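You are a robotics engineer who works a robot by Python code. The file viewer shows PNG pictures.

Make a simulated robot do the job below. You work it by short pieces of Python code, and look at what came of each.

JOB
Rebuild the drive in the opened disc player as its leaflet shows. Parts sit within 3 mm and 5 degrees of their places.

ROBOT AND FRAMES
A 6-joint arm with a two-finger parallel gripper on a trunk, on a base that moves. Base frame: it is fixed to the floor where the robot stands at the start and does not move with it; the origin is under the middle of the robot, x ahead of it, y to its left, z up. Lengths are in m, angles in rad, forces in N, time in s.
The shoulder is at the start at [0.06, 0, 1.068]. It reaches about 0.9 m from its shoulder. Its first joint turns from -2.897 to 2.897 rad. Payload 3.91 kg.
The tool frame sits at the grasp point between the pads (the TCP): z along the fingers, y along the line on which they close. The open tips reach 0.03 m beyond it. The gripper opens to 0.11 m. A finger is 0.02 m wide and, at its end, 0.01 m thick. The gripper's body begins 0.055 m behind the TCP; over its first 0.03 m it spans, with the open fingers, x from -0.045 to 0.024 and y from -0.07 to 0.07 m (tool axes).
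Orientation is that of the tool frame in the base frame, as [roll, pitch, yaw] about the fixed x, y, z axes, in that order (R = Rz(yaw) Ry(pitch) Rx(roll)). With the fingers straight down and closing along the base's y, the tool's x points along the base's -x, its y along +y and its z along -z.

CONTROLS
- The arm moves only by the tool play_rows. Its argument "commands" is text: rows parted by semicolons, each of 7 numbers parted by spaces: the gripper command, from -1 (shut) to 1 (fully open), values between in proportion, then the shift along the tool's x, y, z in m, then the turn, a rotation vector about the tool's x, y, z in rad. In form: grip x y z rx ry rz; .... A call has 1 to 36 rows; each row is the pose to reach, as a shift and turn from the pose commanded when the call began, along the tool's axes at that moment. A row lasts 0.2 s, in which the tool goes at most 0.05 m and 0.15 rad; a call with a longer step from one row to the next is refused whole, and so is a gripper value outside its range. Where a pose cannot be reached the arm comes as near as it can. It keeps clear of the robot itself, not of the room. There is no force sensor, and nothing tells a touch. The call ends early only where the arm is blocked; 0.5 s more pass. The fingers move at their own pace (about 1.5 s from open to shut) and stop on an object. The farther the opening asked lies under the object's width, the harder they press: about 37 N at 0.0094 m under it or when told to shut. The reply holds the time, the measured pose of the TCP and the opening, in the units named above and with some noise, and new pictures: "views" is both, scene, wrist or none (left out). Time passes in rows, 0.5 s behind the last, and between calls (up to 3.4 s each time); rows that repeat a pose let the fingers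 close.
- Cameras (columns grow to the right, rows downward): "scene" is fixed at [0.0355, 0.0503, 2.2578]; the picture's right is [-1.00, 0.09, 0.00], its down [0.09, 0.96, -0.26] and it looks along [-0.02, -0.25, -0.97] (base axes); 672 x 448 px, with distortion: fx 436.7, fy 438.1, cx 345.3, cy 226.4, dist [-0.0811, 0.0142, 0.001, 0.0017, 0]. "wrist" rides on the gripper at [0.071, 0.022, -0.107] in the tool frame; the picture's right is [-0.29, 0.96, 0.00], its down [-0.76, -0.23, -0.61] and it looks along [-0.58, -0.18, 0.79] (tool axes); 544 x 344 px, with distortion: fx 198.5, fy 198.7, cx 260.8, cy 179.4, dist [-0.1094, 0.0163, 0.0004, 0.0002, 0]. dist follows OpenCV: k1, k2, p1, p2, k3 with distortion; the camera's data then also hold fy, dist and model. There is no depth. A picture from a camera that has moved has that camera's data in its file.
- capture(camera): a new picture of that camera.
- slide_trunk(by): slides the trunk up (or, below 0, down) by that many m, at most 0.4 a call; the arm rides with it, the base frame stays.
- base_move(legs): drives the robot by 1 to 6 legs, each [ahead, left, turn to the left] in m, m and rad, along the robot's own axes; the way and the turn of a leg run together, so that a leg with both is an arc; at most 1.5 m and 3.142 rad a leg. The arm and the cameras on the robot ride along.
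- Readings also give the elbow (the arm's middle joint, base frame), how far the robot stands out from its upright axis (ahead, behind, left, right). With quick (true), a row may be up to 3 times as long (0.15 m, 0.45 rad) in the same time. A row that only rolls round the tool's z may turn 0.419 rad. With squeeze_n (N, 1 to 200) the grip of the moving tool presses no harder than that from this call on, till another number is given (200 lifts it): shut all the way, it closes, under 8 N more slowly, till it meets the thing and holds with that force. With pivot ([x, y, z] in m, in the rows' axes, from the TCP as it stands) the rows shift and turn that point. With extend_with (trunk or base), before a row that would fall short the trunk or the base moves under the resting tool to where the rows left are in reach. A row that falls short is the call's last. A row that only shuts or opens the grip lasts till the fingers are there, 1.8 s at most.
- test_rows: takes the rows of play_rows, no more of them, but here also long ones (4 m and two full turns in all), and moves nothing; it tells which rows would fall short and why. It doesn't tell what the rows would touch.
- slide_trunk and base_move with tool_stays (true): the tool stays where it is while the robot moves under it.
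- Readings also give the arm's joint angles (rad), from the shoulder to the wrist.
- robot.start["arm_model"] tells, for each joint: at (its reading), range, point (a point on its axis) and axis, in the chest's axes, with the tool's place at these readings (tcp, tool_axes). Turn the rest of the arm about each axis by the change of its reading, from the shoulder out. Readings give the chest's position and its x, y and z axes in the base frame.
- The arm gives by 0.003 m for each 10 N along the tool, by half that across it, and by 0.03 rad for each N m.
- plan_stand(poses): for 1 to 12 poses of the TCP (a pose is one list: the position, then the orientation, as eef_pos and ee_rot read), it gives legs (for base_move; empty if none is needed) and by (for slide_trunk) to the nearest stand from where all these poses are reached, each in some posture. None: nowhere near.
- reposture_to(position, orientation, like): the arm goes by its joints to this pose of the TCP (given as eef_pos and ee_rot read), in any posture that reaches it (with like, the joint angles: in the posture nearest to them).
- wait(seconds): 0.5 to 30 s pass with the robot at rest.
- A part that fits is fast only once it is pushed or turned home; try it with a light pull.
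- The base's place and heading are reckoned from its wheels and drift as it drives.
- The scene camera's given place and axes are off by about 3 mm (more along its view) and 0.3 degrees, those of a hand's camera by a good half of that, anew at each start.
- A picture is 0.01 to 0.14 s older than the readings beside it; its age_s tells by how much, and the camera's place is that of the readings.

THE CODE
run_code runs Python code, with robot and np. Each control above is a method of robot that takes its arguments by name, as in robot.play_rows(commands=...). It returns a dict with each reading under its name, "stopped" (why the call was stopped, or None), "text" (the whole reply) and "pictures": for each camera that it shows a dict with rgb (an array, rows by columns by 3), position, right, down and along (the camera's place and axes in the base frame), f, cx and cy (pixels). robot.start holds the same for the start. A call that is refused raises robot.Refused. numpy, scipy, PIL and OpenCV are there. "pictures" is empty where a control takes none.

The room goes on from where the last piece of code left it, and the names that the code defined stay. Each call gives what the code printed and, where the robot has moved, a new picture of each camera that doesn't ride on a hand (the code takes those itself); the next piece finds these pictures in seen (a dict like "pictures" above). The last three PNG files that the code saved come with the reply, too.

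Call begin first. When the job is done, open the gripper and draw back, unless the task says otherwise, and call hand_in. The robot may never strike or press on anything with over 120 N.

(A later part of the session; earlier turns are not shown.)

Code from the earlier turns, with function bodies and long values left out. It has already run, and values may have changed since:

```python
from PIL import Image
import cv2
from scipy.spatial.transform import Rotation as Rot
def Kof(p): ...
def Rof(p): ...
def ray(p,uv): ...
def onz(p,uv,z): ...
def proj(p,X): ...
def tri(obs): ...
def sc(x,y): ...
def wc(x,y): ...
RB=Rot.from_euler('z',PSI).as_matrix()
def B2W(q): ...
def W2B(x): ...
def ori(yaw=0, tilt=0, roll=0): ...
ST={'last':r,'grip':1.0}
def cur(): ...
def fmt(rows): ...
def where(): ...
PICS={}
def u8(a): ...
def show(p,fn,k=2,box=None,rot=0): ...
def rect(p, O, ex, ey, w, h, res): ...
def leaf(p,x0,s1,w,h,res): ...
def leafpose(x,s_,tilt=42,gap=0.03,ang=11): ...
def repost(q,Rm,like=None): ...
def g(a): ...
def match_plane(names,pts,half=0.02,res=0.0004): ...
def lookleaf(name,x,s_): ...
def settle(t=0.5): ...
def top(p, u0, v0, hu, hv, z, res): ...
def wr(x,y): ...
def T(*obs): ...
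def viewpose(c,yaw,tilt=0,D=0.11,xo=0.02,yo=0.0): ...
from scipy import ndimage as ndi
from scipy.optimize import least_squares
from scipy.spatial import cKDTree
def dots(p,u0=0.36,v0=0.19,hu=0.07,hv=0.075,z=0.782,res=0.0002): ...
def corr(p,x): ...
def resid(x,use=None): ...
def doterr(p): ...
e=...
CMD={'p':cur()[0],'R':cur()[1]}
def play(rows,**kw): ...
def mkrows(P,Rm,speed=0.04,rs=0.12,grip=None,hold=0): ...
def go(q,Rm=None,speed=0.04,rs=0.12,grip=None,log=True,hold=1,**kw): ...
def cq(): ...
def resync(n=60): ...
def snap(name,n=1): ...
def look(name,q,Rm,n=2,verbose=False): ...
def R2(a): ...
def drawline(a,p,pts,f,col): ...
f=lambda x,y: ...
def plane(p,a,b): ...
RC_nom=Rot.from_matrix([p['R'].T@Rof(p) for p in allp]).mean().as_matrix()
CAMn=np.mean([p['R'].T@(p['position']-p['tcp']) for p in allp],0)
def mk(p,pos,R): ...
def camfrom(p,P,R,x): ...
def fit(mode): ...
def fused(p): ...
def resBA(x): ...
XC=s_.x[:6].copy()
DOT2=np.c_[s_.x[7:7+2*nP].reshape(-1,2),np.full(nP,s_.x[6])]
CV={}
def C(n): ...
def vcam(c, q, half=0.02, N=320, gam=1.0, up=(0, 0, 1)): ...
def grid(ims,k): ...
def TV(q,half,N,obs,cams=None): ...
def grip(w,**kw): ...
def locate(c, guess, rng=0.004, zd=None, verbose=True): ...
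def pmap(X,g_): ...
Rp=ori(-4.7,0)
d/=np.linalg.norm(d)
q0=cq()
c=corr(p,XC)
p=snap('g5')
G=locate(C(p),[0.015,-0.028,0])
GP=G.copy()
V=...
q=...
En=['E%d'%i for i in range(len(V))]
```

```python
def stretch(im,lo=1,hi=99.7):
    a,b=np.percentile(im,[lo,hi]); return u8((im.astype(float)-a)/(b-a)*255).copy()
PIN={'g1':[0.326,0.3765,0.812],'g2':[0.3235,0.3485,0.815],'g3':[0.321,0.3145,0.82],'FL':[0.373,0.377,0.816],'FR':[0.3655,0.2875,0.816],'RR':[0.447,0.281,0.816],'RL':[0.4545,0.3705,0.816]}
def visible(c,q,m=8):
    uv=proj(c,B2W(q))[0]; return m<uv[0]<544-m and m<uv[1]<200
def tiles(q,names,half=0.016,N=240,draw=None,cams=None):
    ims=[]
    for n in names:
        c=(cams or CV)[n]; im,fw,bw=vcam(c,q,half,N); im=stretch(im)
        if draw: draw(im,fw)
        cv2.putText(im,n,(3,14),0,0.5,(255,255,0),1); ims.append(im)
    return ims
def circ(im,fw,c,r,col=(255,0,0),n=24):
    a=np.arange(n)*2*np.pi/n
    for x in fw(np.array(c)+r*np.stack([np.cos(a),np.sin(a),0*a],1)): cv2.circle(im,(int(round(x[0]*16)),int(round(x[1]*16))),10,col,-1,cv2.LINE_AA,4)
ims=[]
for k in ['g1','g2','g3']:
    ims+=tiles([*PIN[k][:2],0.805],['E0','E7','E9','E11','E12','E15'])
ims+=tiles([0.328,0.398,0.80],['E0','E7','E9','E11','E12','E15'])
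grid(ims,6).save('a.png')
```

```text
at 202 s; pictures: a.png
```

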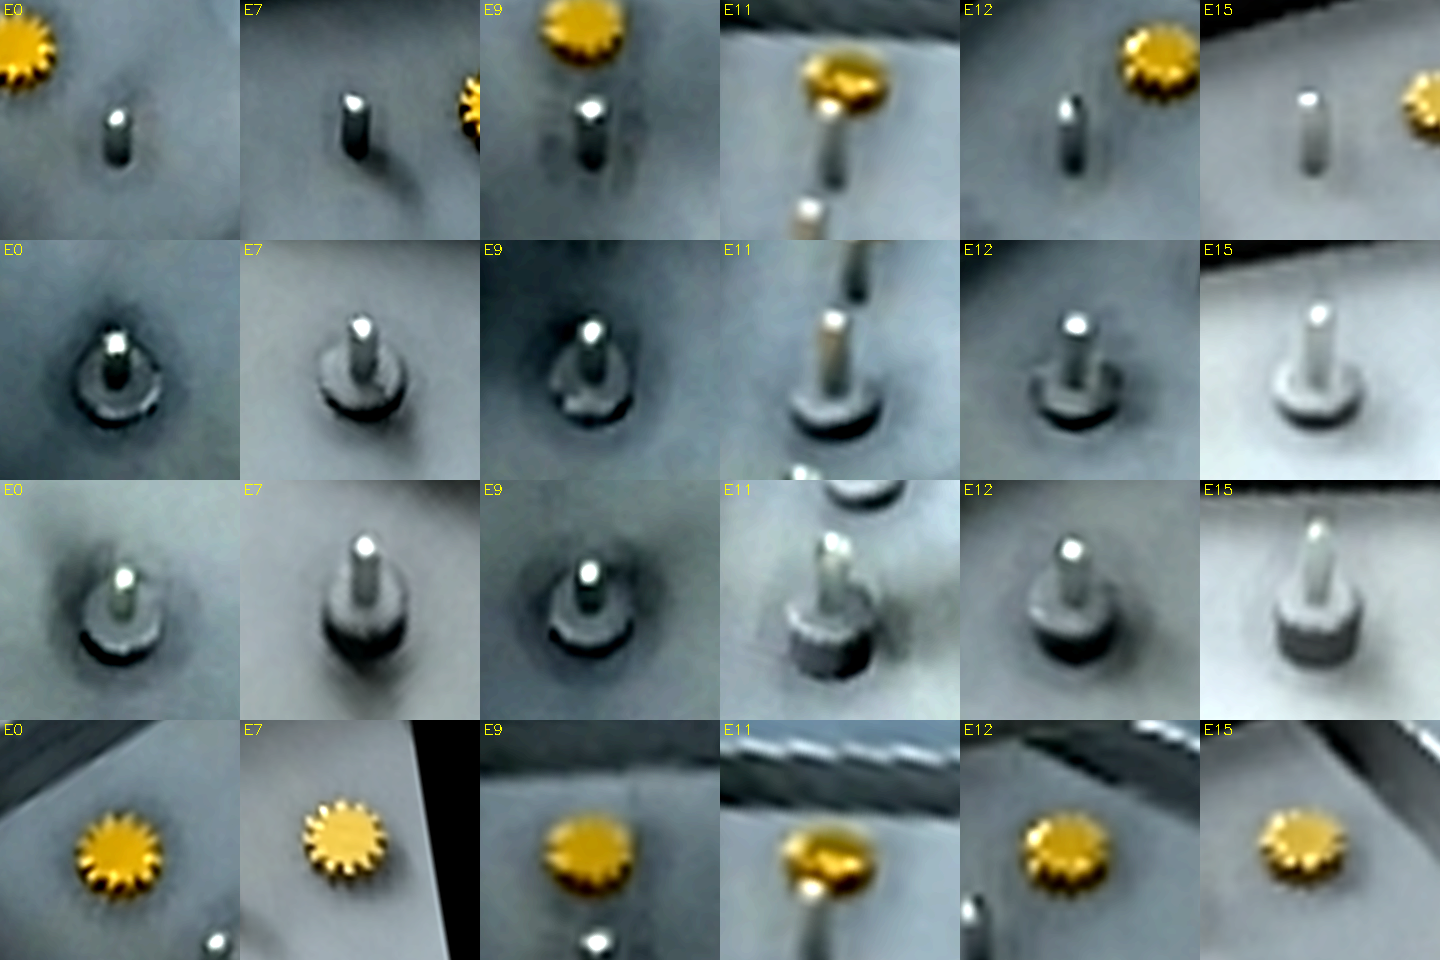

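```python
def tipdet(c,q,half=0.006,N=96):
    im,fw,bw=vcam(c,q,half,N); gr=im.astype(float).min(2)
    d=ndi.gaussian_filter(gr,4)-ndi.gaussian_filter(gr,14); d[:10]=d[-10:]=0; d[:,:20]=0; d[:,-20:]=0
    i,j=np.unravel_index(d.argmax(),d.shape)
    if d[i,j]<14: return None
    w=np.clip(d-0.5*d[i,j],0,None); lab,_=ndi.label(w>0); w=w*(lab==lab[i,j]); y,x=ndi.center_of_mass(w)
    return bw(x,y)
PIN['g1'][2]=0.808;PIN['g2'][2]=0.812;PIN['g3'][2]=0.816
TOBS=[]
for it in range(2):
  TOBS=[]
  for k,q in PIN.items():
    o=[(n,tipdet(CV[n],q)) for n in En if visible(CV[n],q)]; o=[x for x in o if x[1] is not None]
    while True:
        X,e=tri([(CV[n],uv) for n,uv in o]); e=np.linalg.norm(e,axis=1)
        if e.max()<1.2: break
        o.pop(int(e.argmax()))
    PIN[k]=list(W2B(X)); TOBS+=[(n,k,uv) for n,uv in o]
    if it: print(k,W2B(X),len(o),e.round(1))
def dotobs(c,g_,tol=0.0016):
    Q=pmap(DOT2,g_); cc=Q.mean(0); D=dots(c,cc[0],cc[1],0.11,0.07,DOT2[0,2])
    if len(D)<3: return np.zeros(0,int),np.zeros((0,2))
    dd,ii=cKDTree(D[:,:2]).query(Q[:,:2]); ok=dd<tol
    if ok.sum()<4: return np.zeros(0,int),np.zeros((0,2))
    e=(D[ii]-Q)[:,:2]; m=np.median(e[ok],0); ok&=np.linalg.norm(e-m,axis=1)<0.0006
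    return np.nonzero(ok)[0],proj(c,D[ii[ok]]@RB.T)
DO={n:dotobs(CV[n],GP) for n in En}; print([len(DO[n][0]) for n in En])
keys=list(PIN); FU={n:fused(PICS[n]) for n in En}
def camsE(x):
    d=x[3+21:].reshape(-1,6)
    return {n:camfrom(PICS[n],FU[n][0]+dd[:3],Rot.from_rotvec(dd[3:]).as_matrix()@FU[n][1],XC) for n,dd in zip(En,d)},d
def resE(x):
    cs,d=camsE(x); P=x[3:24].reshape(-1,3)@RB.T; Q=pmap(DOT2,x[:3])@RB.T
    out=[(d[:,:3]/0.0003).ravel(),(d[:,3:]/0.0008).ravel()]
    out+=[(proj(cs[n],P[keys.index(k)])[0]-uv)/0.25 for n,k,uv in TOBS]
    out+=[((proj(cs[n],Q[DO[n][0]])-DO[n][1])/0.15).ravel() for n in En if len(DO[n][0])]
    return np.concatenate(out)
s_=least_squares(resE,np.r_[GP,np.ravel([PIN[k] for k in keys]),np.zeros(6*len(En))],x_scale=1e-3,loss='soft_l1',f_scale=2)
GP=s_.x[:3].copy(); print(GP,np.sqrt(np.mean(s_.fun**2))); cs,d=camsE(s_.x); CV.update(cs); print(d.std(0)*1e3)
for k,q in zip(keys,s_.x[3:24].reshape(-1,3)): PIN[k]=q; print(k,q)
```

```text
g1 [0.3245 0.3759 0.8076] 12 [0.6 0.3 0.2 0.2 0.3 0.4 0.6 0.2 0.6 0.5 0.6 0.3]
g2 [0.3224 0.3486 0.8122] 13 [0.5 0.3 0.1 0.3 0.4 0.2 0.4 0.5 0.4 0.4 0.4 0.6 0.2]
g3 [0.3196 0.3142 0.8164] 15 [0.5 0.4 0.3 0.5 0.2 0.2 0.5 0.6 0.5 0.5 0.8 0.3 0.3 0.8 0.2]
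FL [0.3727 0.377  0.8155] 12 [0.3 0.2 0.  0.2 0.3 0.5 0.7 0.6 0.3 0.1 0.8 0.7]
FR [0.3654 0.2877 0.8156] 15 [0.4 0.1 0.4 1.  0.6 0.1 0.5 0.2 0.3 0.3 0.4 0.5 0.5 1.2 0.5]
RR [0.4472 0.2809 0.8152] 11 [0.2 0.8 0.5 0.4 0.3 0.3 0.2 0.3 0.7 0.1 0.4]
RL [0.4546 0.3706 0.8154] 6 [0.4 0.2 0.4 0.2 0.2 0.3]
[19, 19, 8, 9, 22, 14, 14, 15, 21, 4, 0, 7, 12, 20, 17, 15]
[ 0.0157 -0.0287  0.006 ] 0.7113908104948672
[0.2823 0.2375 0.2335 0.3977 0.475  0.5701]
g1 [0.3247 0.3757 0.8083]
g2 [0.3225 0.3485 0.8129]
g3 [0.3197 0.3142 0.8171]
FL [0.3727 0.3767 0.8163]
FR [0.3653 0.2877 0.8164]
RR [0.4468 0.2811 0.8161]
RL [0.4541 0.3704 0.8162]
at 202 s; pictures: none, as the robot has not moved
```

```python
def symline(c,q,z0,z1,hw=0.0032,rng=0.0012):
    # lateral offset of a vertical shaft's symmetry axis
    o=W2B(c['position']); a=np.array(q)-o; a[2]=0; hd=np.linalg.norm(a); a/=hd; rt=np.array([a[1],-a[0],0])
    t=np.arange(-80,81)*0.0001; zs=np.linspace(z0,z1,12)
    Q=np.array([q[0],q[1],0])+t[None,:,None]*rt+zs[:,None,None]*np.array([0,0,1.])
    uv=proj(c,Q.reshape(-1,3)@RB.T).reshape(12,-1,2).astype(np.float32)
    pr=cv2.remap(np.asarray(c['rgb'],np.float32),uv[...,0],uv[...,1],cv2.INTER_CUBIC).mean(2)
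    gr=ndi.gaussian_filter1d(pr,2,axis=1,order=1); h=int(hw/0.0001); R_=int(rng/0.0001)
    sc_=[-(gr[:,80+s+1:80+s+h+1]*gr[:,80+s-h:80+s][:,::-1]).sum() for s in range(-R_,R_+1)]
    s=int(np.argmax(sc_)); return rt,(s-R_)*0.0001,sc_[s],hd/(o[2]-q[2])
PIN2={}
for k,z0,z1 in [('g1',0.796,0.801),('g2',0.800,0.806),('g3',0.805,0.810),('FL',.796,.808),('FR',.796,.808),('RR',.796,.808),('RL',.796,.808)]:
    A=[];b=[];w=[]
    for n in En:
        if not any(t[0]==n and t[1]==k for t in TOBS): continue
        rt,s,sc_,sl=symline(CV[n],PIN[k],z0,z1)
        if sl>0.25: A.append(rt[:2]);b.append(s);w.append(sc_)
    A=np.array(A);b=np.array(b); x=least_squares(lambda x:(A@x-b*1e3),[0,0],loss='soft_l1',f_scale=0.15).x
    print(k,'offset mm',x.round(2),'res',(A@x-b*1e3).round(1)); PIN2[k]=PIN[k]+np.r_[x*1e-3,0]
PEG={'R':pmap([0.3622,0.2929,0.8356],GP)}; print(PEG)
PEG['L']=np.array([0.389,0.3975,0.8356])
ims=[]
for k,nn in [('R',['E1','E3','E7','E9','E11','E13']),('L',['E1','E2','E3','E5','E12','E14']),('L',['E0','E8','E9','E10','E13','E15'])]:
    q=PEG[k]; ims+=tiles([*q[:2],0.829],nn,draw=lambda im,fw:(circ(im,fw,[*q[:2],0.829],0.003),circ(im,fw,q,0.0001)))
grid(ims,6).save('a.png')
```

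```text
g1 offset mm [0.43 0.48] res [ 0.  -0.   0.4 -0.1  0.1  0.1  0.  -0.2 -0.1 -0.1]
g2 offset mm [0.24 0.16] res [ 0.  -0.   0.1 -0.1  0.1 -0.1  0.3 -0.4 -0.2  0.1]
g3 offset mm [0.21 0.29] res [-0.1  0.7  0.1 -1.3  0.1  0.1  0.1  0.1 -0.2  1.1 -0.  -0.2 -0.1  0.1]
FL offset mm [0.33 0.35] res [ 0.   0.1 -0.1  0.2  0.1  0.  -0.1 -0.  -0.2 -0.2  0.   0.2]
FR offset mm [0.19 0.24] res [ 0.  -0.1  0.   0.1  0.1 -0.2 -0.  -0.2 -0.   0.5 -0.2 -0.1 -0.1]
RR offset mm [-0.1   0.23] res [-0.2  0.1 -0.  -0.4  0.1  0.1  0.6 -0.  -0.1  0.1  0.1]
RL offset mm [0.18 0.05] res [-0.   0.1 -0.  -0.  -0.2  0.1]
{'R': array([0.3779, 0.2642, 0.8356])}
at 202 s; pictures: a.png
```

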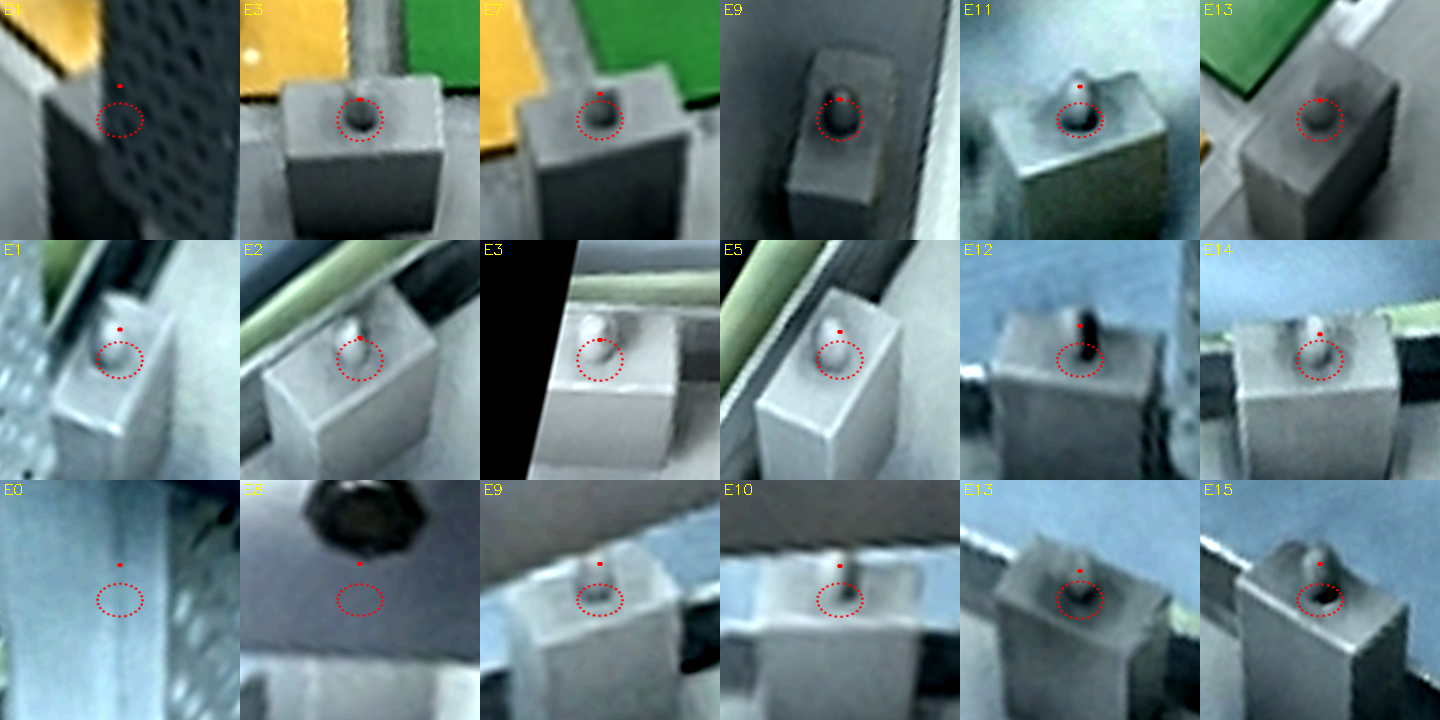

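```python
PIN=PIN2
V=[([0.32,0.03,0.86],0,0),([0.38,0.04,0.86],0,0),([0.40,0.03,0.865],0,30),([0.34,0.02,0.86],-90,0),([0.33,0.03,0.86],90,0),([0.33,-0.02,0.86],-45,0),([0.37,-0.04,0.865],-90,0),([0.38,-0.05,0.865],0,0),
   ([0.45,-0.05,0.865],0,0),([0.52,-0.05,0.86],0,0),([0.52,-0.06,0.86],-90,0),([0.49,0.03,0.86],0,0),([0.50,0.02,0.86],90,0),([0.43,0.02,0.86],90,0),([0.40,-0.02,0.865],170,0),([0.48,0.0,0.865],170,0)]
go([0.34,0.05,0.92],ori(0,0))
for i,(q,yaw,tilt) in enumerate(V):
    if tilt: go(np.array(q)+[0,0,0.03],ori(yaw,tilt))
    look('H%d'%i,q,ori(yaw,tilt),2)
    if tilt: go(np.array(q)+[0,0,0.03],ori(yaw,0))
go([0.40,0.02,0.90],ori(80,0)); go([0.36,0.05,0.90],ori(0,0)); resync()
Hn=['H%d'%i for i in range(len(V))]
for n in Hn: CV[n]=C(n)
grid([u8(top(CV[n],0.43,-0.02,0.175,0.125,0.787,0.0008)) for n in Hn],6).save('a.png')
show(PICS['H2'],'b.png',2,rot=180)
```

```text
STOPPED None time_s: 217.8
eef_pos: [0.2857, -0.1774, 0.8605]
ee_rot: [-3.132, 0.001, -0.568]
gripper_width: 0.11
joint angles: [0.674, 0.595, 0.0, 2.133, 0.019, 0.417, 3.018]
elbow: [0.1992, -0.1107, 1.3837]
out of reach, approached as far as the arm can: row 14 (row 14: joint 6 at its end (1 is at the shoulder); short by 0.001 m and 0.122 rad)
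joints allow a turn about the tool's z of: [0.0, -5.934]
trunk travel left (down, up): [-0.507, 0.083]
robot x, y, heading: [-0.0012, 0.001, -0.005]
stands out: [0.357, 0.296, 0.296, 0.296]
chest position: [0.0003, -0.0019, 1.0672]
chest axes: [[1.0, 0.0, -0.0003], [0.0, 1.0, 0.0001], [0.0003, -0.0001, 1.0]]
Traceback (most recent call last):
  File "code30", line 8, in <module>
    look('H%d'%i,q,ori(yaw,tilt),2)
    ~~~~^^^^^^^^^^^^^^^^^^^^^^^^^^^
  File "code16", line 42, in look
    r=go(q,Rm); settle()
  File "code16", line 20, in go
    r=play(rows[:36],**kw)
  File "code16", line 7, in play
    print('STOPPED',r['stopped'],r['text']); CMD['p'],CMD['R']=cur(); LOG.clear(); raise RuntimeError('short')
                                                                                   ^^^^^^^^^^^^^^^^^^^^^^^^^^^
RuntimeError: short
at 218 s; pictures: scene
```

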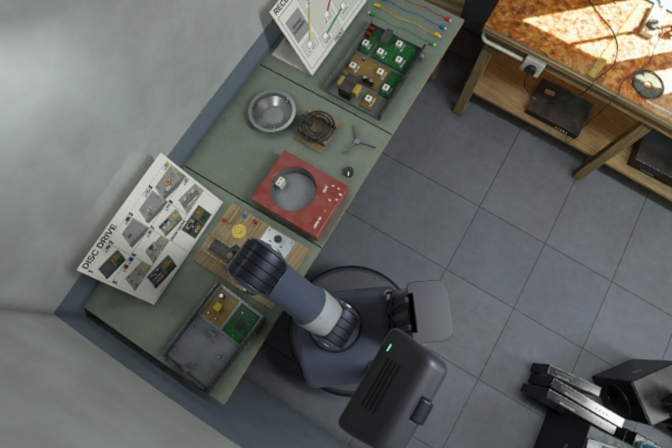

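```python
ST['epoch']=1
def yawof(R):
    Rb=RB.T@R; return np.degrees(np.arctan2(-Rb[0,1],Rb[1,1]))
_go=go
def go(q,Rm=None,**kw):
    if Rm is not None:
        dy=(yawof(Rm)-yawof(CMD['R'])+180)%360-180; j7=ST['last']['joint angles'][6]
        hd=lambda x:np.arctan2(x[1],x[0]-0.06); dj=hd(B2W(q))-hd(CMD['p'])
        if abs(j7-np.radians(dy)+dj)>2.95: dy-=360*np.sign(dy)
        if abs(dy)>120:
            n=int(np.ceil(abs(dy)/120)); y0=yawof(CMD['R']); q0=cq()
            for i in range(1,n): _go(q0+(np.array(q)-q0)*i/n,ori(y0+dy*i/n,0),log=False)
    try: return _go(q,Rm,**kw)
    except RuntimeError: ST['epoch']+=1; raise
go([0.335,0.025,0.87],ori(-120,0)); go([0.335,0.025,0.87],ori(-20,0))
for i,(q,yaw,tilt) in enumerate(V):
    if i<4: continue
    look('H%d'%i,q,ori(yaw,tilt),2)
go([0.40,0.02,0.90],ori(80,0)); go([0.36,0.05,0.90],ori(0,0)); resync()
Hn=['H%d'%i for i in range(len(V))]
for n in Hn: CV[n]=C(n)
grid([u8(top(CV[n],0.43,-0.02,0.175,0.125,0.787,0.0009)) for n in Hn],6).save('a.png')
show(PICS['H2'],'b.png',2,rot=180)
```

```text
STOPPED None time_s: 264.2
eef_pos: [0.312, -0.2525, 0.8648]
ee_rot: [-3.129, -0.004, -0.68]
gripper_width: 0.11
joint angles: [0.794, 0.668, 0.0, 1.915, 0.026, 0.553, 3.005]
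elbow: [0.2019, -0.1426, 1.371]
out of reach, approached as far as the arm can: row 14 (row 14: joint 6 at its end (1 is at the shoulder); short by 0.001 m and 0.122 rad)
joints allow a turn about the tool's z of: [0.0, -5.934]
trunk travel left (down, up): [-0.507, 0.083]
robot x, y, heading: [-0.0012, 0.001, -0.005]
stands out: [0.374, 0.296, 0.296, 0.341]
chest position: [0.0003, -0.0003, 1.0675]
chest axes: [[1.0, 0.0, -0.0004], [0.0, 1.0, 0.0003], [0.0004, -0.0003, 1.0]]
Traceback (most recent call last):
  File "code16", line 42, in look
    r=go(q,Rm); settle()
  File "code31", line 14, in go
    try: return _go(q,Rm,**kw)
                ~~~^^^^^^^^^^^
  File "code16", line 20, in go
    r=play(rows[:36],**kw)
  File "code16", line 7, in play
    print('STOPPED',r['stopped'],r['text']); CMD['p'],CMD['R']=cur(); LOG.clear(); raise RuntimeError('short')
                                                                                   ^^^^^^^^^^^^^^^^^^^^^^^^^^^
RuntimeError: short
at 264 s; pictures: scene
```

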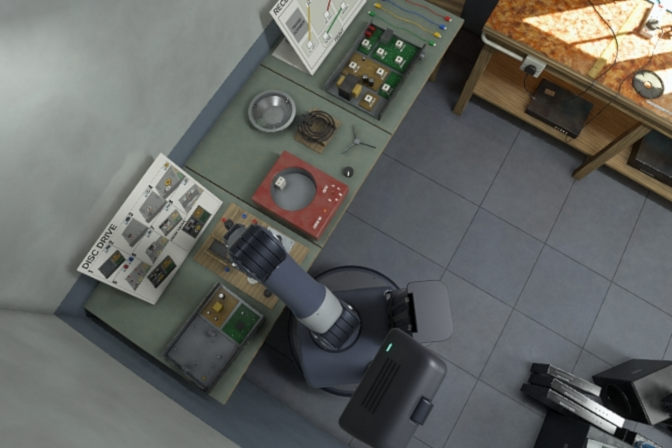

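```python
def go(q,Rm=None,**kw):
    if Rm is not None:
        dy=(yawof(Rm)-yawof(CMD['R'])+180)%360-180; j7=ST['last']['joint angles'][6]
        hd=lambda x:np.arctan2(x[1],x[0]-0.06); dj=hd(B2W(q))-hd(CMD['p'])
        if abs(j7-np.radians(dy)+dj)>2.97: dy-=360*np.sign(dy)
        assert abs(j7-np.radians(dy)+dj)<2.97 or abs(abs(dy)-360)<1,'dead zone'
        if 120<abs(dy)<359:
            n=int(np.ceil(abs(dy)/120)); y0=yawof(CMD['R']); q0=cq()
            for i in range(1,n): _go(q0+(np.array(q)-q0)*i/n,ori(y0+dy*i/n,0),log=False)
    try: return _go(q,Rm,**kw)
    except RuntimeError: ST['epoch']+=1; raise
def fixepoch(e):
    L=[p for p in PICS.values() if p.get('epoch')==e]
    rv=np.mean([Rot.from_matrix(R@p['cR'].T).as_rotvec() for p in L for R in (p['R'],Rof(p)@RC_nom.T)],0); G=Rot.from_rotvec(rv).as_matrix()
    t=np.mean([P-G@p['cp'] for p in L for P in (p['tcp'],p['position']-G@p['cR']@CAMn)],0)
    print(len(L),rv,G@L[0]['cp']+t-L[0]['cp'])
    for p in L: p['cp']=G@p['cp']+t; p['cR']=G@p['cR']
fixepoch(1)
_go([0.40,-0.02,0.875],ori(-150,0))
V[14]=([0.38,-0.02,0.865],-150,0); V[15]=([0.48,0.0,0.865],-150,0)
V+=[([0.53,-0.07,0.86],-45,0),([0.47,-0.07,0.865],-20,0),([0.30,0.05,0.85],0,0),([0.30,0.0,0.85],0,0),([0.37,0.06,0.86],140,0),([0.30,0.05,0.86],140,0)]
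for i,(q,yaw,tilt) in enumerate(V):
    if i<14: continue
    look('H%d'%i,q,ori(yaw,tilt),2)
go([0.34,0.05,0.88],ori(70,0)); go([0.32,0.05,0.88],ori(0,0)); resync()
Hn=['H%d'%i for i in range(len(V))]
for n in Hn: CV[n]=C(n)
grid([u8(top(CV[n],0.43,-0.02,0.175,0.125,0.787,0.0011)) for n in Hn],8).save('a.png')
show(PICS['H2'],'b.png',2,rot=180)
```

```text
10 [-0.0008 -0.0005  0.0005] [-0.0006 -0.0002 -0.0005]
resync rot [-0.0002  0.0021 -0.0012] shift here [-0.      0.0001 -0.0003] n 11
at 292 s; pictures: scene, a.png, b.png
```

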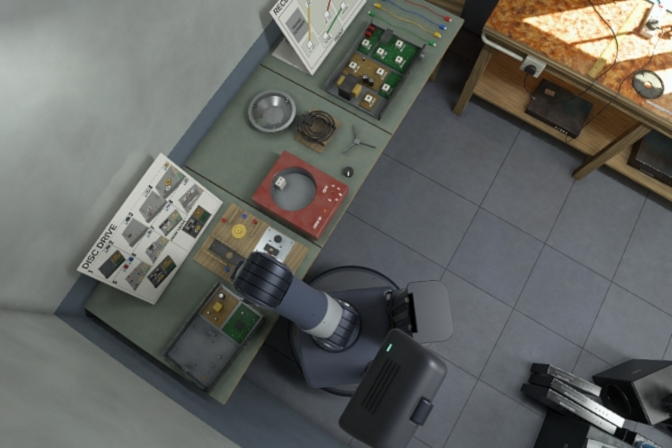

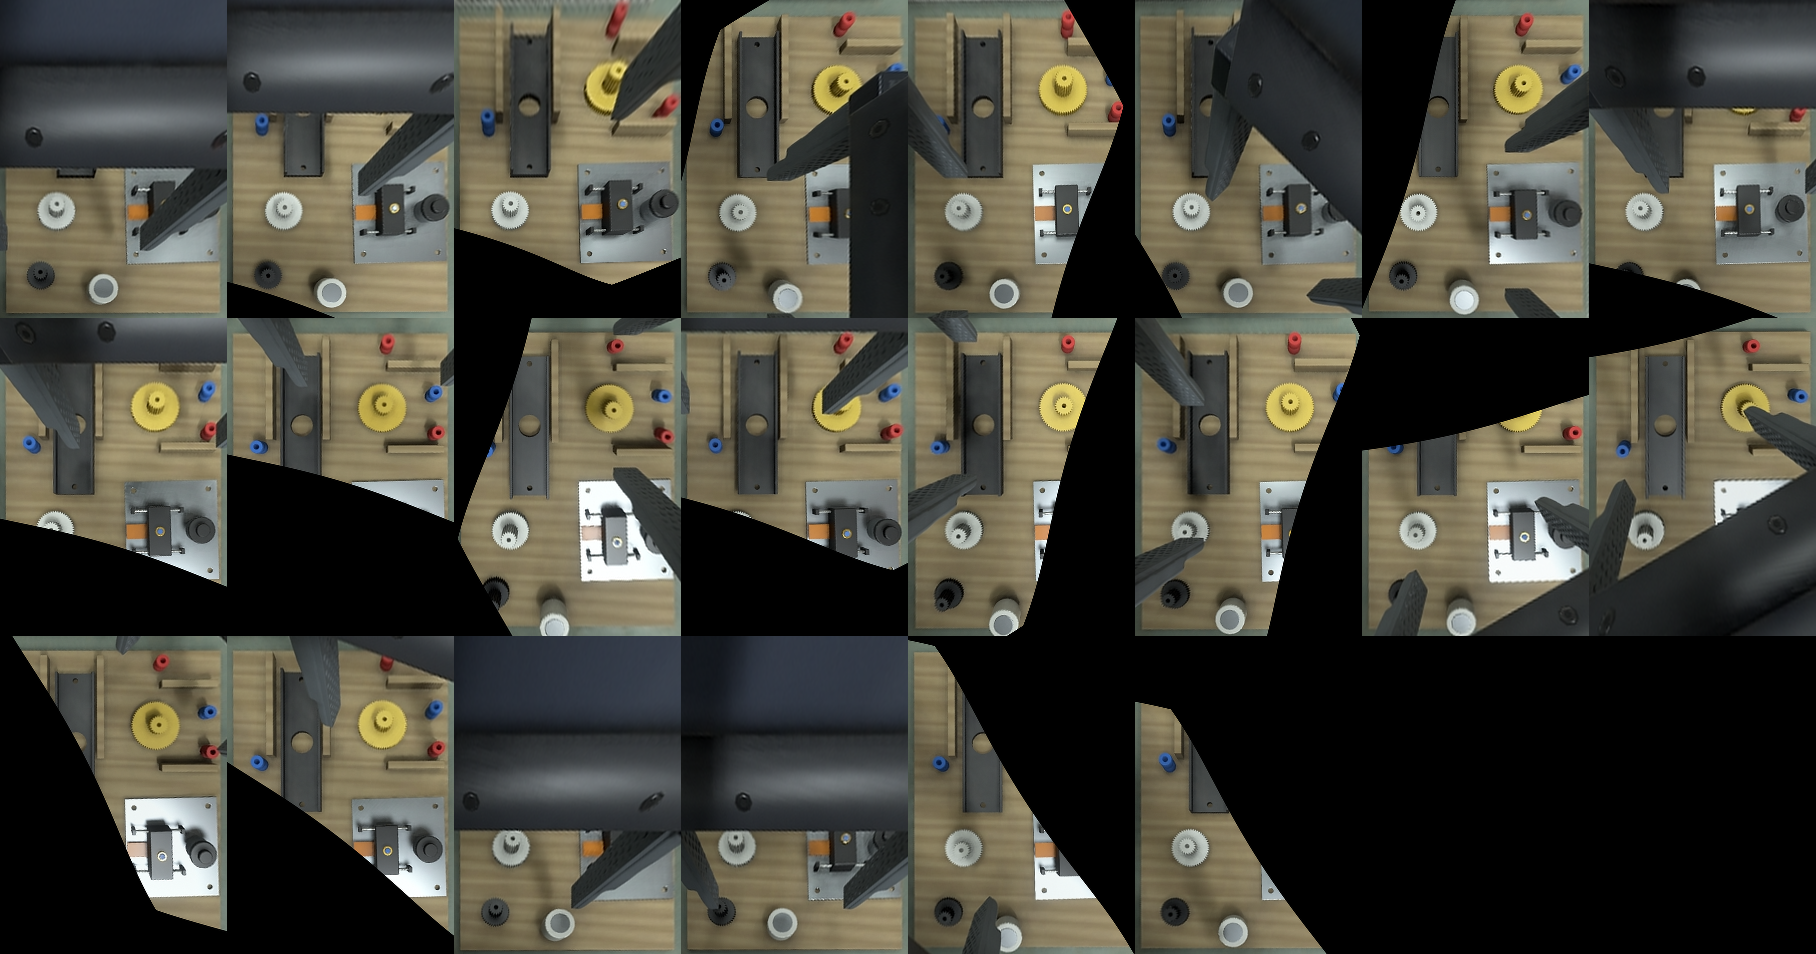

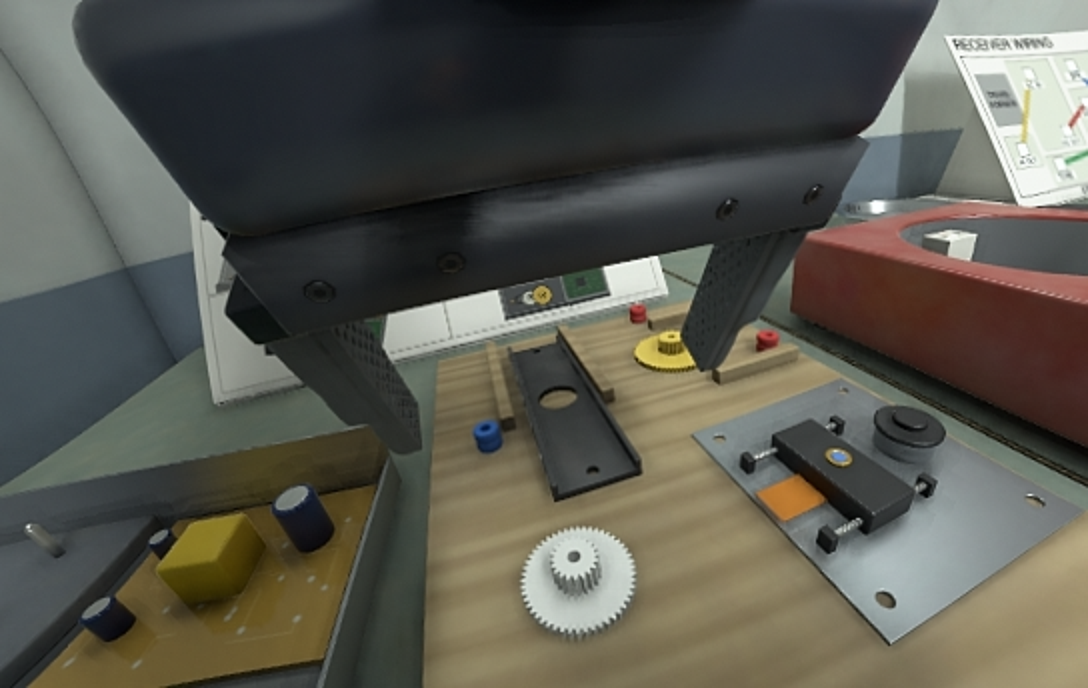

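```python
def tiles(q,names,half=0.016,N=240,draw=None,cams=None,gam=None):
    ims=[]
    for n in names:
        c=(cams or CV)[n]; im,fw,bw=vcam(c,q,half,N,gam or 1)
        if not gam: im=stretch(im)
        if draw: draw(im,fw)
        cv2.putText(im,n,(3,14),0,0.5,(255,255,0),1); ims.append(im)
    return ims
ims=tiles([0.303,0.0617,0.795],['H0','H3','H12','H13','H18','H21'],0.02,280,gam=0.5)
ims+=tiles([0.3727,0.0445,0.795],['H0','H2','H3','H10','H18','H20'],0.025,280,gam=1.3)
ims+=tiles([0.5083,-0.0656,0.795],['H4','H6','H8','H9','H12','H16'],0.03,280,gam=1.2)
ims+=tiles([0.2852,-0.0033,0.795],['H0','H3','H10','H12','H13','H19'],0.025,280,gam=1.2)
grid(ims,6).save('a.png')
```

```text
at 292 s; pictures: a.png
```

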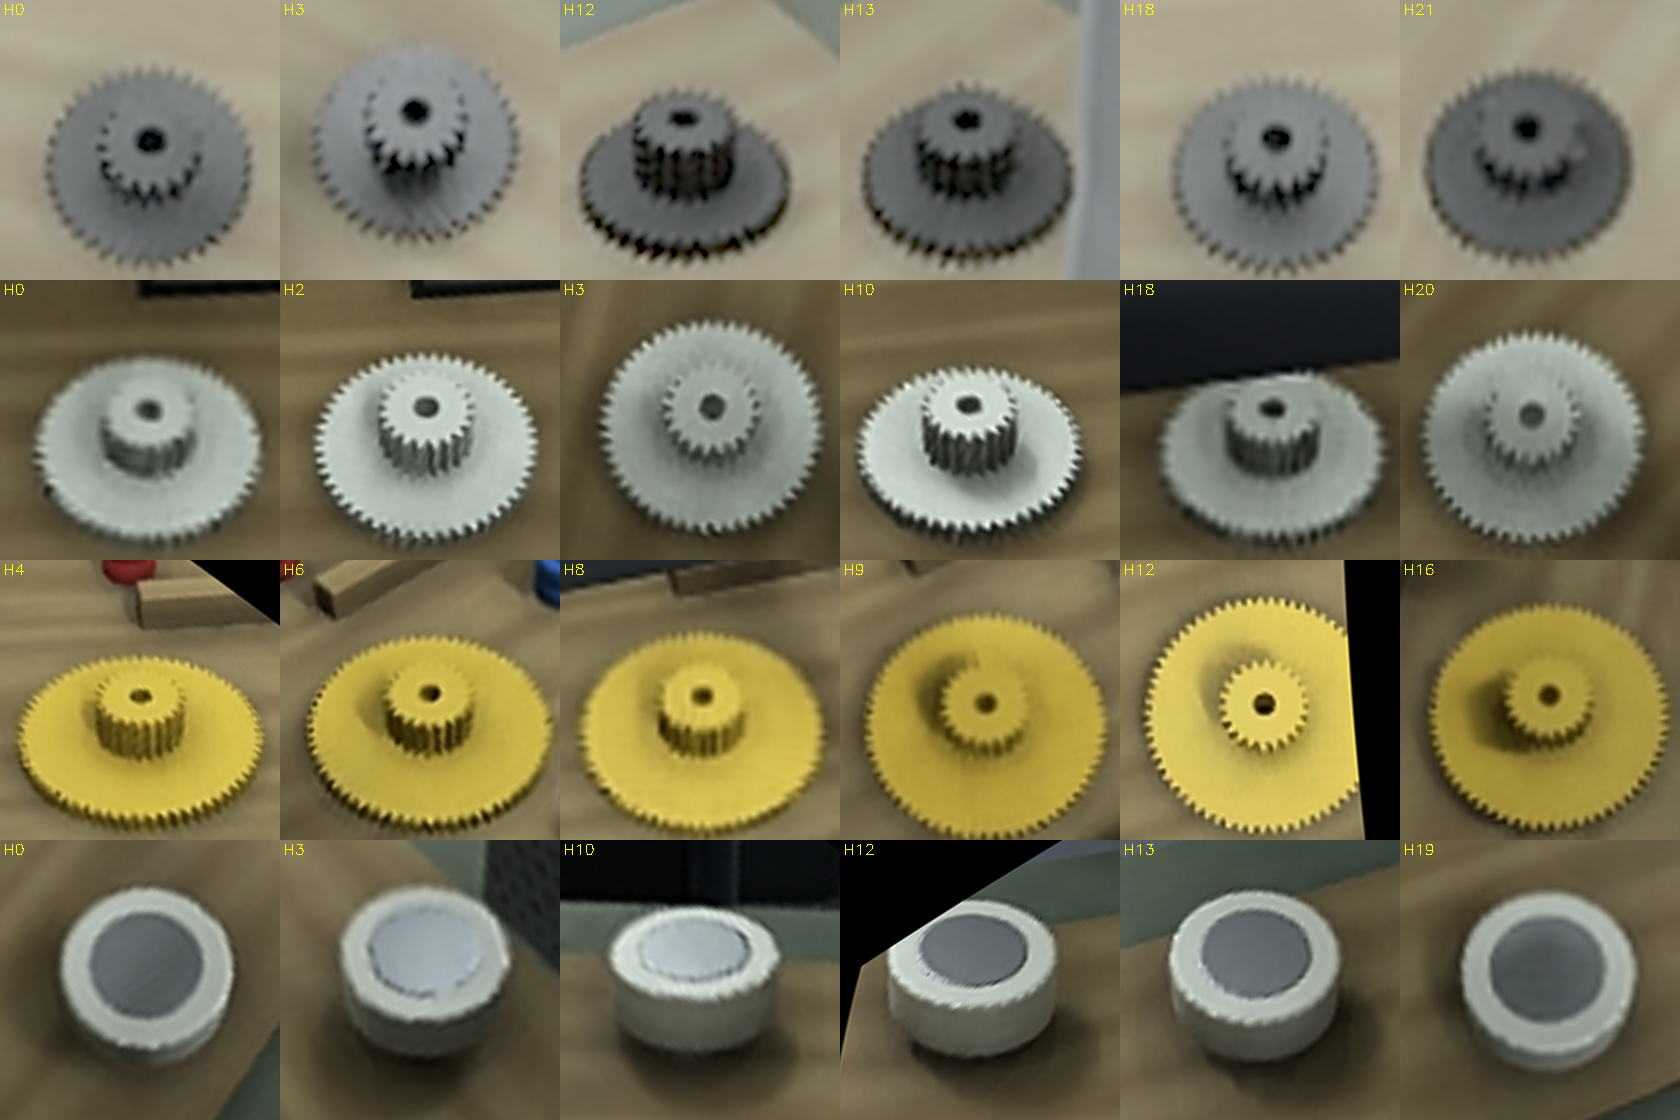

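```python
def samp(c,Q,ch=None):
    sh=Q.shape[:-1]; uv=proj(c,Q.reshape(-1,3)@RB.T).reshape(*sh,2).astype(np.float32)
    im=cv2.remap(np.asarray(c['rgb'],np.float32),uv[...,0],uv[...,1],cv2.INTER_CUBIC)
    return im.mean(-1) if ch is None else im@np.array(ch,np.float32)
def blob(c,q,r=0.0024,sign=-1,rng=0.003,ch=None):
    res=0.0001; n=int((rng+2.2*r)/res); t=np.arange(-n,n+1)*res
    U,Vv=np.meshgrid(t,t,indexing='ij'); im=samp(c,np.stack([q[0]+U,q[1]+Vv,0*U+q[2]],-1),ch)
    m=int(2*r/res); tt=np.arange(-m,m+1)*res; rr=np.hypot(*np.meshgrid(tt,tt))
    k=(rr<r)/(rr<r).sum()-((rr>r)&(rr<1.7*r))/((rr>r)&(rr<1.7*r)).sum()
    o=sign*cv2.matchTemplate(im.astype(np.float32),k.astype(np.float32),cv2.TM_CCORR); o=ndi.gaussian_filter(o,2)
    i,j=np.unravel_index(o.argmax(),o.shape); h=o.shape[0]//2
    return np.array([q[0]+(i-h)*res,q[1]+(j-h)*res,q[2]]),o.max()
def triblob(q,names,r=0.0024,sign=-1,thr=6,ch=None,rng=0.003,cams=None,tol=0.8):
    cams=cams or CV
    for it in range(2):
        o=[]
        for n in names:
            if not visible(cams[n],q): continue
            x,s=blob(cams[n],q,r,sign,rng if it==0 else 0.0015,ch)
            if s>thr: o.append((cams[n],proj(cams[n],B2W(x))[0]))
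        while True:
            X,e=tri(o); e=np.linalg.norm(e,axis=1)
            if e.max()<tol or len(o)<4: break
            o.pop(int(e.argmax()))
        q=W2B(X)
    print(q,len(o),'rms %.2f'%np.sqrt((e**2).mean())); return q
def edgepts(c,q,r,w=0.0015,sign=-1,ch=None,angs=None,n=48):
    a=np.arange(n)*2*np.pi/n if angs is None else np.asarray(angs); t=np.arange(-w,w+1e-9,0.0001)
    da=np.linspace(-.5,.5,5)*2*np.pi/n
    pr=np.mean([samp(c,np.array(q)+(r+t)[None,:,None]*np.stack([np.cos(a+d),np.sin(a+d),0*a],1)[:,None,:],ch) for d in da],0)
    gr=sign*ndi.gaussian_filter1d(pr,4,axis=1,order=1,mode='nearest'); i=gr.argmax(1); ok=(i>0)&(i<len(t)-1)
    P=np.array(q)+(r+t[i])[:,None]*np.stack([np.cos(a),np.sin(a),0*a],1)
    return P[ok],gr.max(1)[ok]*10
def fitcircle(q,r,names,sign=-1,ch=None,far=False,w=0.0015,thr=8,cams=None,fixz=False):
    cams=cams or CV
    for it in range(3):
        O=[];Dd=[]
        for n in names:
            c=cams[n]; o=W2B(c['position']); a0=np.arctan2(q[1]-o[1],q[0]-o[0])
            P,s=edgepts(c,q,r,w,sign,ch,a0+np.linspace(-1.7,1.7,30) if far else None); P=P[s>thr]
            O+=[o]*len(P); Dd+=list(P-o)
        O=np.array(O);Dd=np.array(Dd)
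        def f(x):
            z=q[2] if fixz else x[2]
            P=O+Dd*((z-O[:,2])/Dd[:,2])[:,None]; return (np.hypot(P[:,0]-x[0],P[:,1]-x[1])-x[3])*1e3
        s_=least_squares(f,[*q,r],x_scale=1e-3,loss='cauchy',f_scale=0.3); q=np.r_[s_.x[:2],q[2] if fixz else s_.x[2]]; r=s_.x[3]
    print('circle',q,'r %.4f'%r,len(O),'mad %.2f'%np.median(abs(s_.fun))); return q,r
PART={}
PART['black']=triblob([0.302,0.061,0.798],Hn)
PART['white']=triblob([0.3727,0.044,0.798],Hn)
PART['yellow']=triblob([0.508,-0.066,0.798],Hn)
fitcircle([*PART['black'][:2],0.787],0.0145,['H0','H3','H12','H13','H18','H21'],+1,far=True)
fitcircle([*PART['white'][:2],0.787],0.020,['H0','H2','H3','H10','H18','H20'],-1)
fitcircle([*PART['yellow'][:2],0.787],0.0255,['H4','H6','H8','H9','H16'],-1)
PART['clamp']=fitcircle([0.2845,-0.004,0.80],0.01,['H0','H12','H13','H19','H1','H5'],+1)[0]
fitcircle(PART['clamp'],0.015,['H0','H12','H13','H19','H1','H5'],-1,far=True)
for k,q in [('r1',[0.4781,-0.1214,0.797]),('r2',[0.573,-0.072,0.797]),('b1',[0.464,0.0678,0.797]),('b2',[0.52,-0.121,0.797])]:
    print(k,end=' '); PART[k]=triblob(q,Hn,ch=[1,0,0] if k[0]=='r' else [0,0,1],rng=0.005)
```

```text
[0.3015 0.06   0.7991] 10 rms 0.53
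[0.3717 0.043  0.799 ] 13 rms 0.51
[ 0.506  -0.0656  0.7987] 11 rms 0.57
circle [0.3014 0.0601 0.7879] r 0.0154 159 mad 0.24
circle [0.372  0.043  0.7886] r 0.0200 285 mad 0.35
circle [ 0.5061 -0.0658  0.7882] r 0.0258 240 mad 0.32
circle [ 0.2844 -0.0042  0.8018] r 0.0099 288 mad 0.21
circle [ 0.2842 -0.0043  0.8009] r 0.0149 172 mad 0.20
r1 [ 0.4776 -0.1225  0.7967] 8 rms 0.38
r2 [ 0.5725 -0.0706  0.797 ] 9 rms 0.45
b1 [0.4628 0.0664 0.7968] 9 rms 0.49
b2 [ 0.5198 -0.1205  0.7965] 8 rms 0.52
at 292 s; pictures: none, as the robot has not moved
```

```python
def sweep(names,u0,v0,hu,hv,zs):
    out=[]
    for z in zs:
        I=[top(CV[n],u0,v0,hu,hv,z,0.0005).mean(2) for n in names]; I=[ndi.gaussian_filter(i,1.5)-ndi.gaussian_filter(i,8) for i in I]; I=np.array([i.ravel()/i.std() for i in I])
        out.append(np.corrcoef(I).mean())
    print(np.round(zs[int(np.argmax(out))],4),np.round(max(out),2))
zs=np.arange(0.780,0.792,0.0003)
sweep(['H0','H1','H3','H4','H5','H6','H13','H14'],0.335,0.005,0.018,0.015,zs)
sweep(['H1','H2','H3','H6','H7','H10','H13','H14'],0.395,0.0,0.01,0.018,zs)
sweep(['H2','H6','H8','H9','H10','H13','H16','H17'],0.45,-0.035,0.015,0.02,zs)
BR=np.array([0.3267,0.3978,0.7985])
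BR=triblob(BR,En,r=0.005,sign=+1,ch=[1,0,-1],thr=10); print(np.linalg.norm((BR-PIN['g1'])[:2]))
ims=[]
for k,zz in [('g1',[0.7956]),('g2',[0.7956,0.800]),('g3',[0.7956,0.8045])]:
    q=PIN[k]
    def dr(im,fw):
        for z in zz: circ(im,fw,[*q[:2],z],0.002 if k=='g1' else 0.0058)
        circ(im,fw,q,0.0001)
    ims+=tiles([*q[:2],0.805],['E0','E7','E9','E11','E12','E15'],draw=dr)
grid(ims,6).save('a.png')
```

```text
0.7851 0.92
0.7848 0.88
0.7851 0.85
[0.3266 0.3964 0.7993] 11 rms 0.21
0.020302138098817406
at 292 s; pictures: a.png
```

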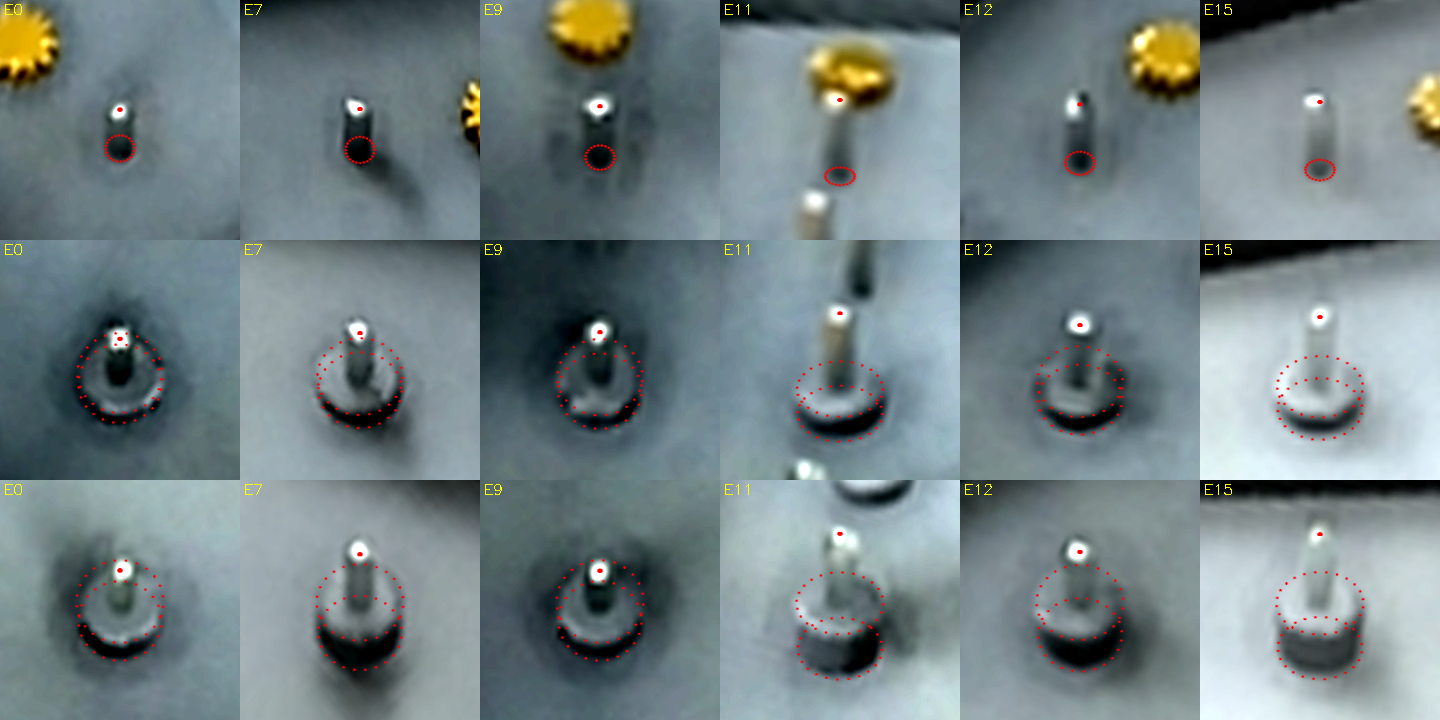

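```python
ZB=0.785
def intool(c,q): return c['Rt'].T@(B2W(q)-c['P'])
def crop(c,fn=None,k=6,box=(215,95,315,195),gam=0.7,marks=()):
    x0,y0,x1,y1=box; im=cv2.resize(np.asarray(c['rgb'],np.float32)[y0:y1,x0:x1],None,fx=k,fy=k,interpolation=cv2.INTER_CUBIC)
    im=u8(255*np.clip(im/255,0,1)**gam).copy()
    for q in marks:
        uv=(proj(c,B2W(q))[0]-[x0,y0]+.5)*k-.5; cv2.circle(im,(int(uv[0]*16),int(uv[1]*16)),24,(255,0,0),-1,cv2.LINE_AA,4)
    im=np.ascontiguousarray(im[::-1,::-1])
    if fn: Image.fromarray(im).save(fn)
    return im
R90=ori(90,0)
q=PART['black']
go([q[0],q[1],0.87],R90,grip=2*0.026/0.11-1); grip(0.026)
p=look('k0',[q[0],q[1],0.835],R90); c=C(p)
x,s=blob(c,q); print(x,s,'in tool',intool(c,x)); where()
crop(c,'a.png',marks=[x],box=(200,60,330,190))
```

```text
[0.3024 0.0604 0.7991] 16.221062 in tool [-0.0003 -0.0009  0.0356]
tcp [0.3008 0.0611 0.8334] zax [ 0.0046 -0.002  -1.    ] yaw 89.89 w 0.0258 j [0.529, 0.661, 0.0, 2.236, -0.012, 0.241, -1.457] t 297.5
at 298 s; pictures: scene, a.png
```

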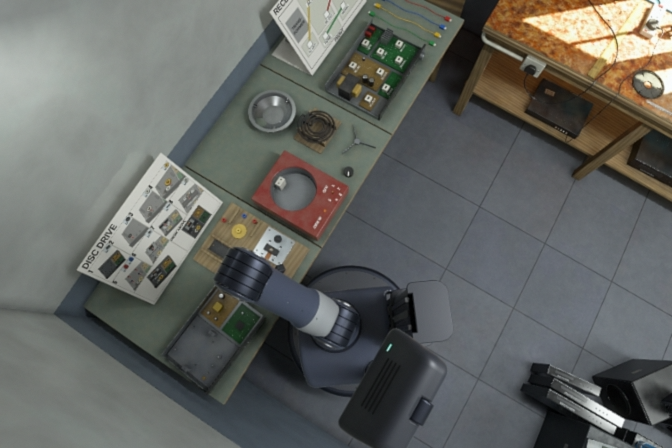

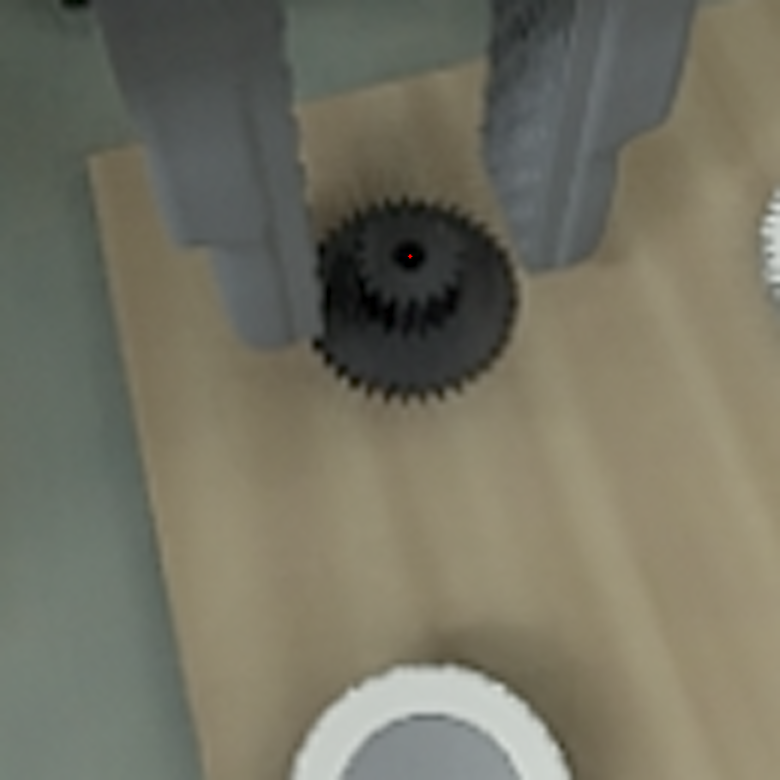

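```python
go([q[0]+0.0005,q[1]+0.0002,0.8198],R90,speed=0.005); settle()
p=snap('k1'); c=C(p); x,s=blob(c,q); print('before',intool(c,x)); i1=crop(c,marks=[x])
print('w',grip(0,squeeze_n=15))
p=snap('k2'); c=C(p); x,s=blob(c,q); print('gripped',intool(c,x)); i2=crop(c,marks=[x])
HZ=0.8198-q[2]
def held(c,hz,r=0.0024,sign=-1,ch=None,guess=(0,0),rng=0.003):
    g_=W2B(c['P']+c['Rt']@np.array([guess[0],guess[1],hz])); x,s=blob(c,g_,r,sign,rng,ch); return intool(c,x),x,s
go(cq()+[0,0,0.008],R90,speed=0.003); go(cq()+[0,0,0.03],R90,speed=0.015); settle()
p=snap('k3'); c=C(p); h,x,s=held(c,HZ); print('lifted',h,s,ST['last']['gripper_width']); i3=crop(c,marks=[x])
grid([i1,i2,i3],3).save('a.png')
```

```text
before [ 0.0001 -0.0007  0.0208]
w 0.0131
gripped [0.0019 0.0033 0.021 ]
lifted [0.0024 0.0035 0.0207] 15.24186 0.0131
at 303 s; pictures: scene, a.png
```

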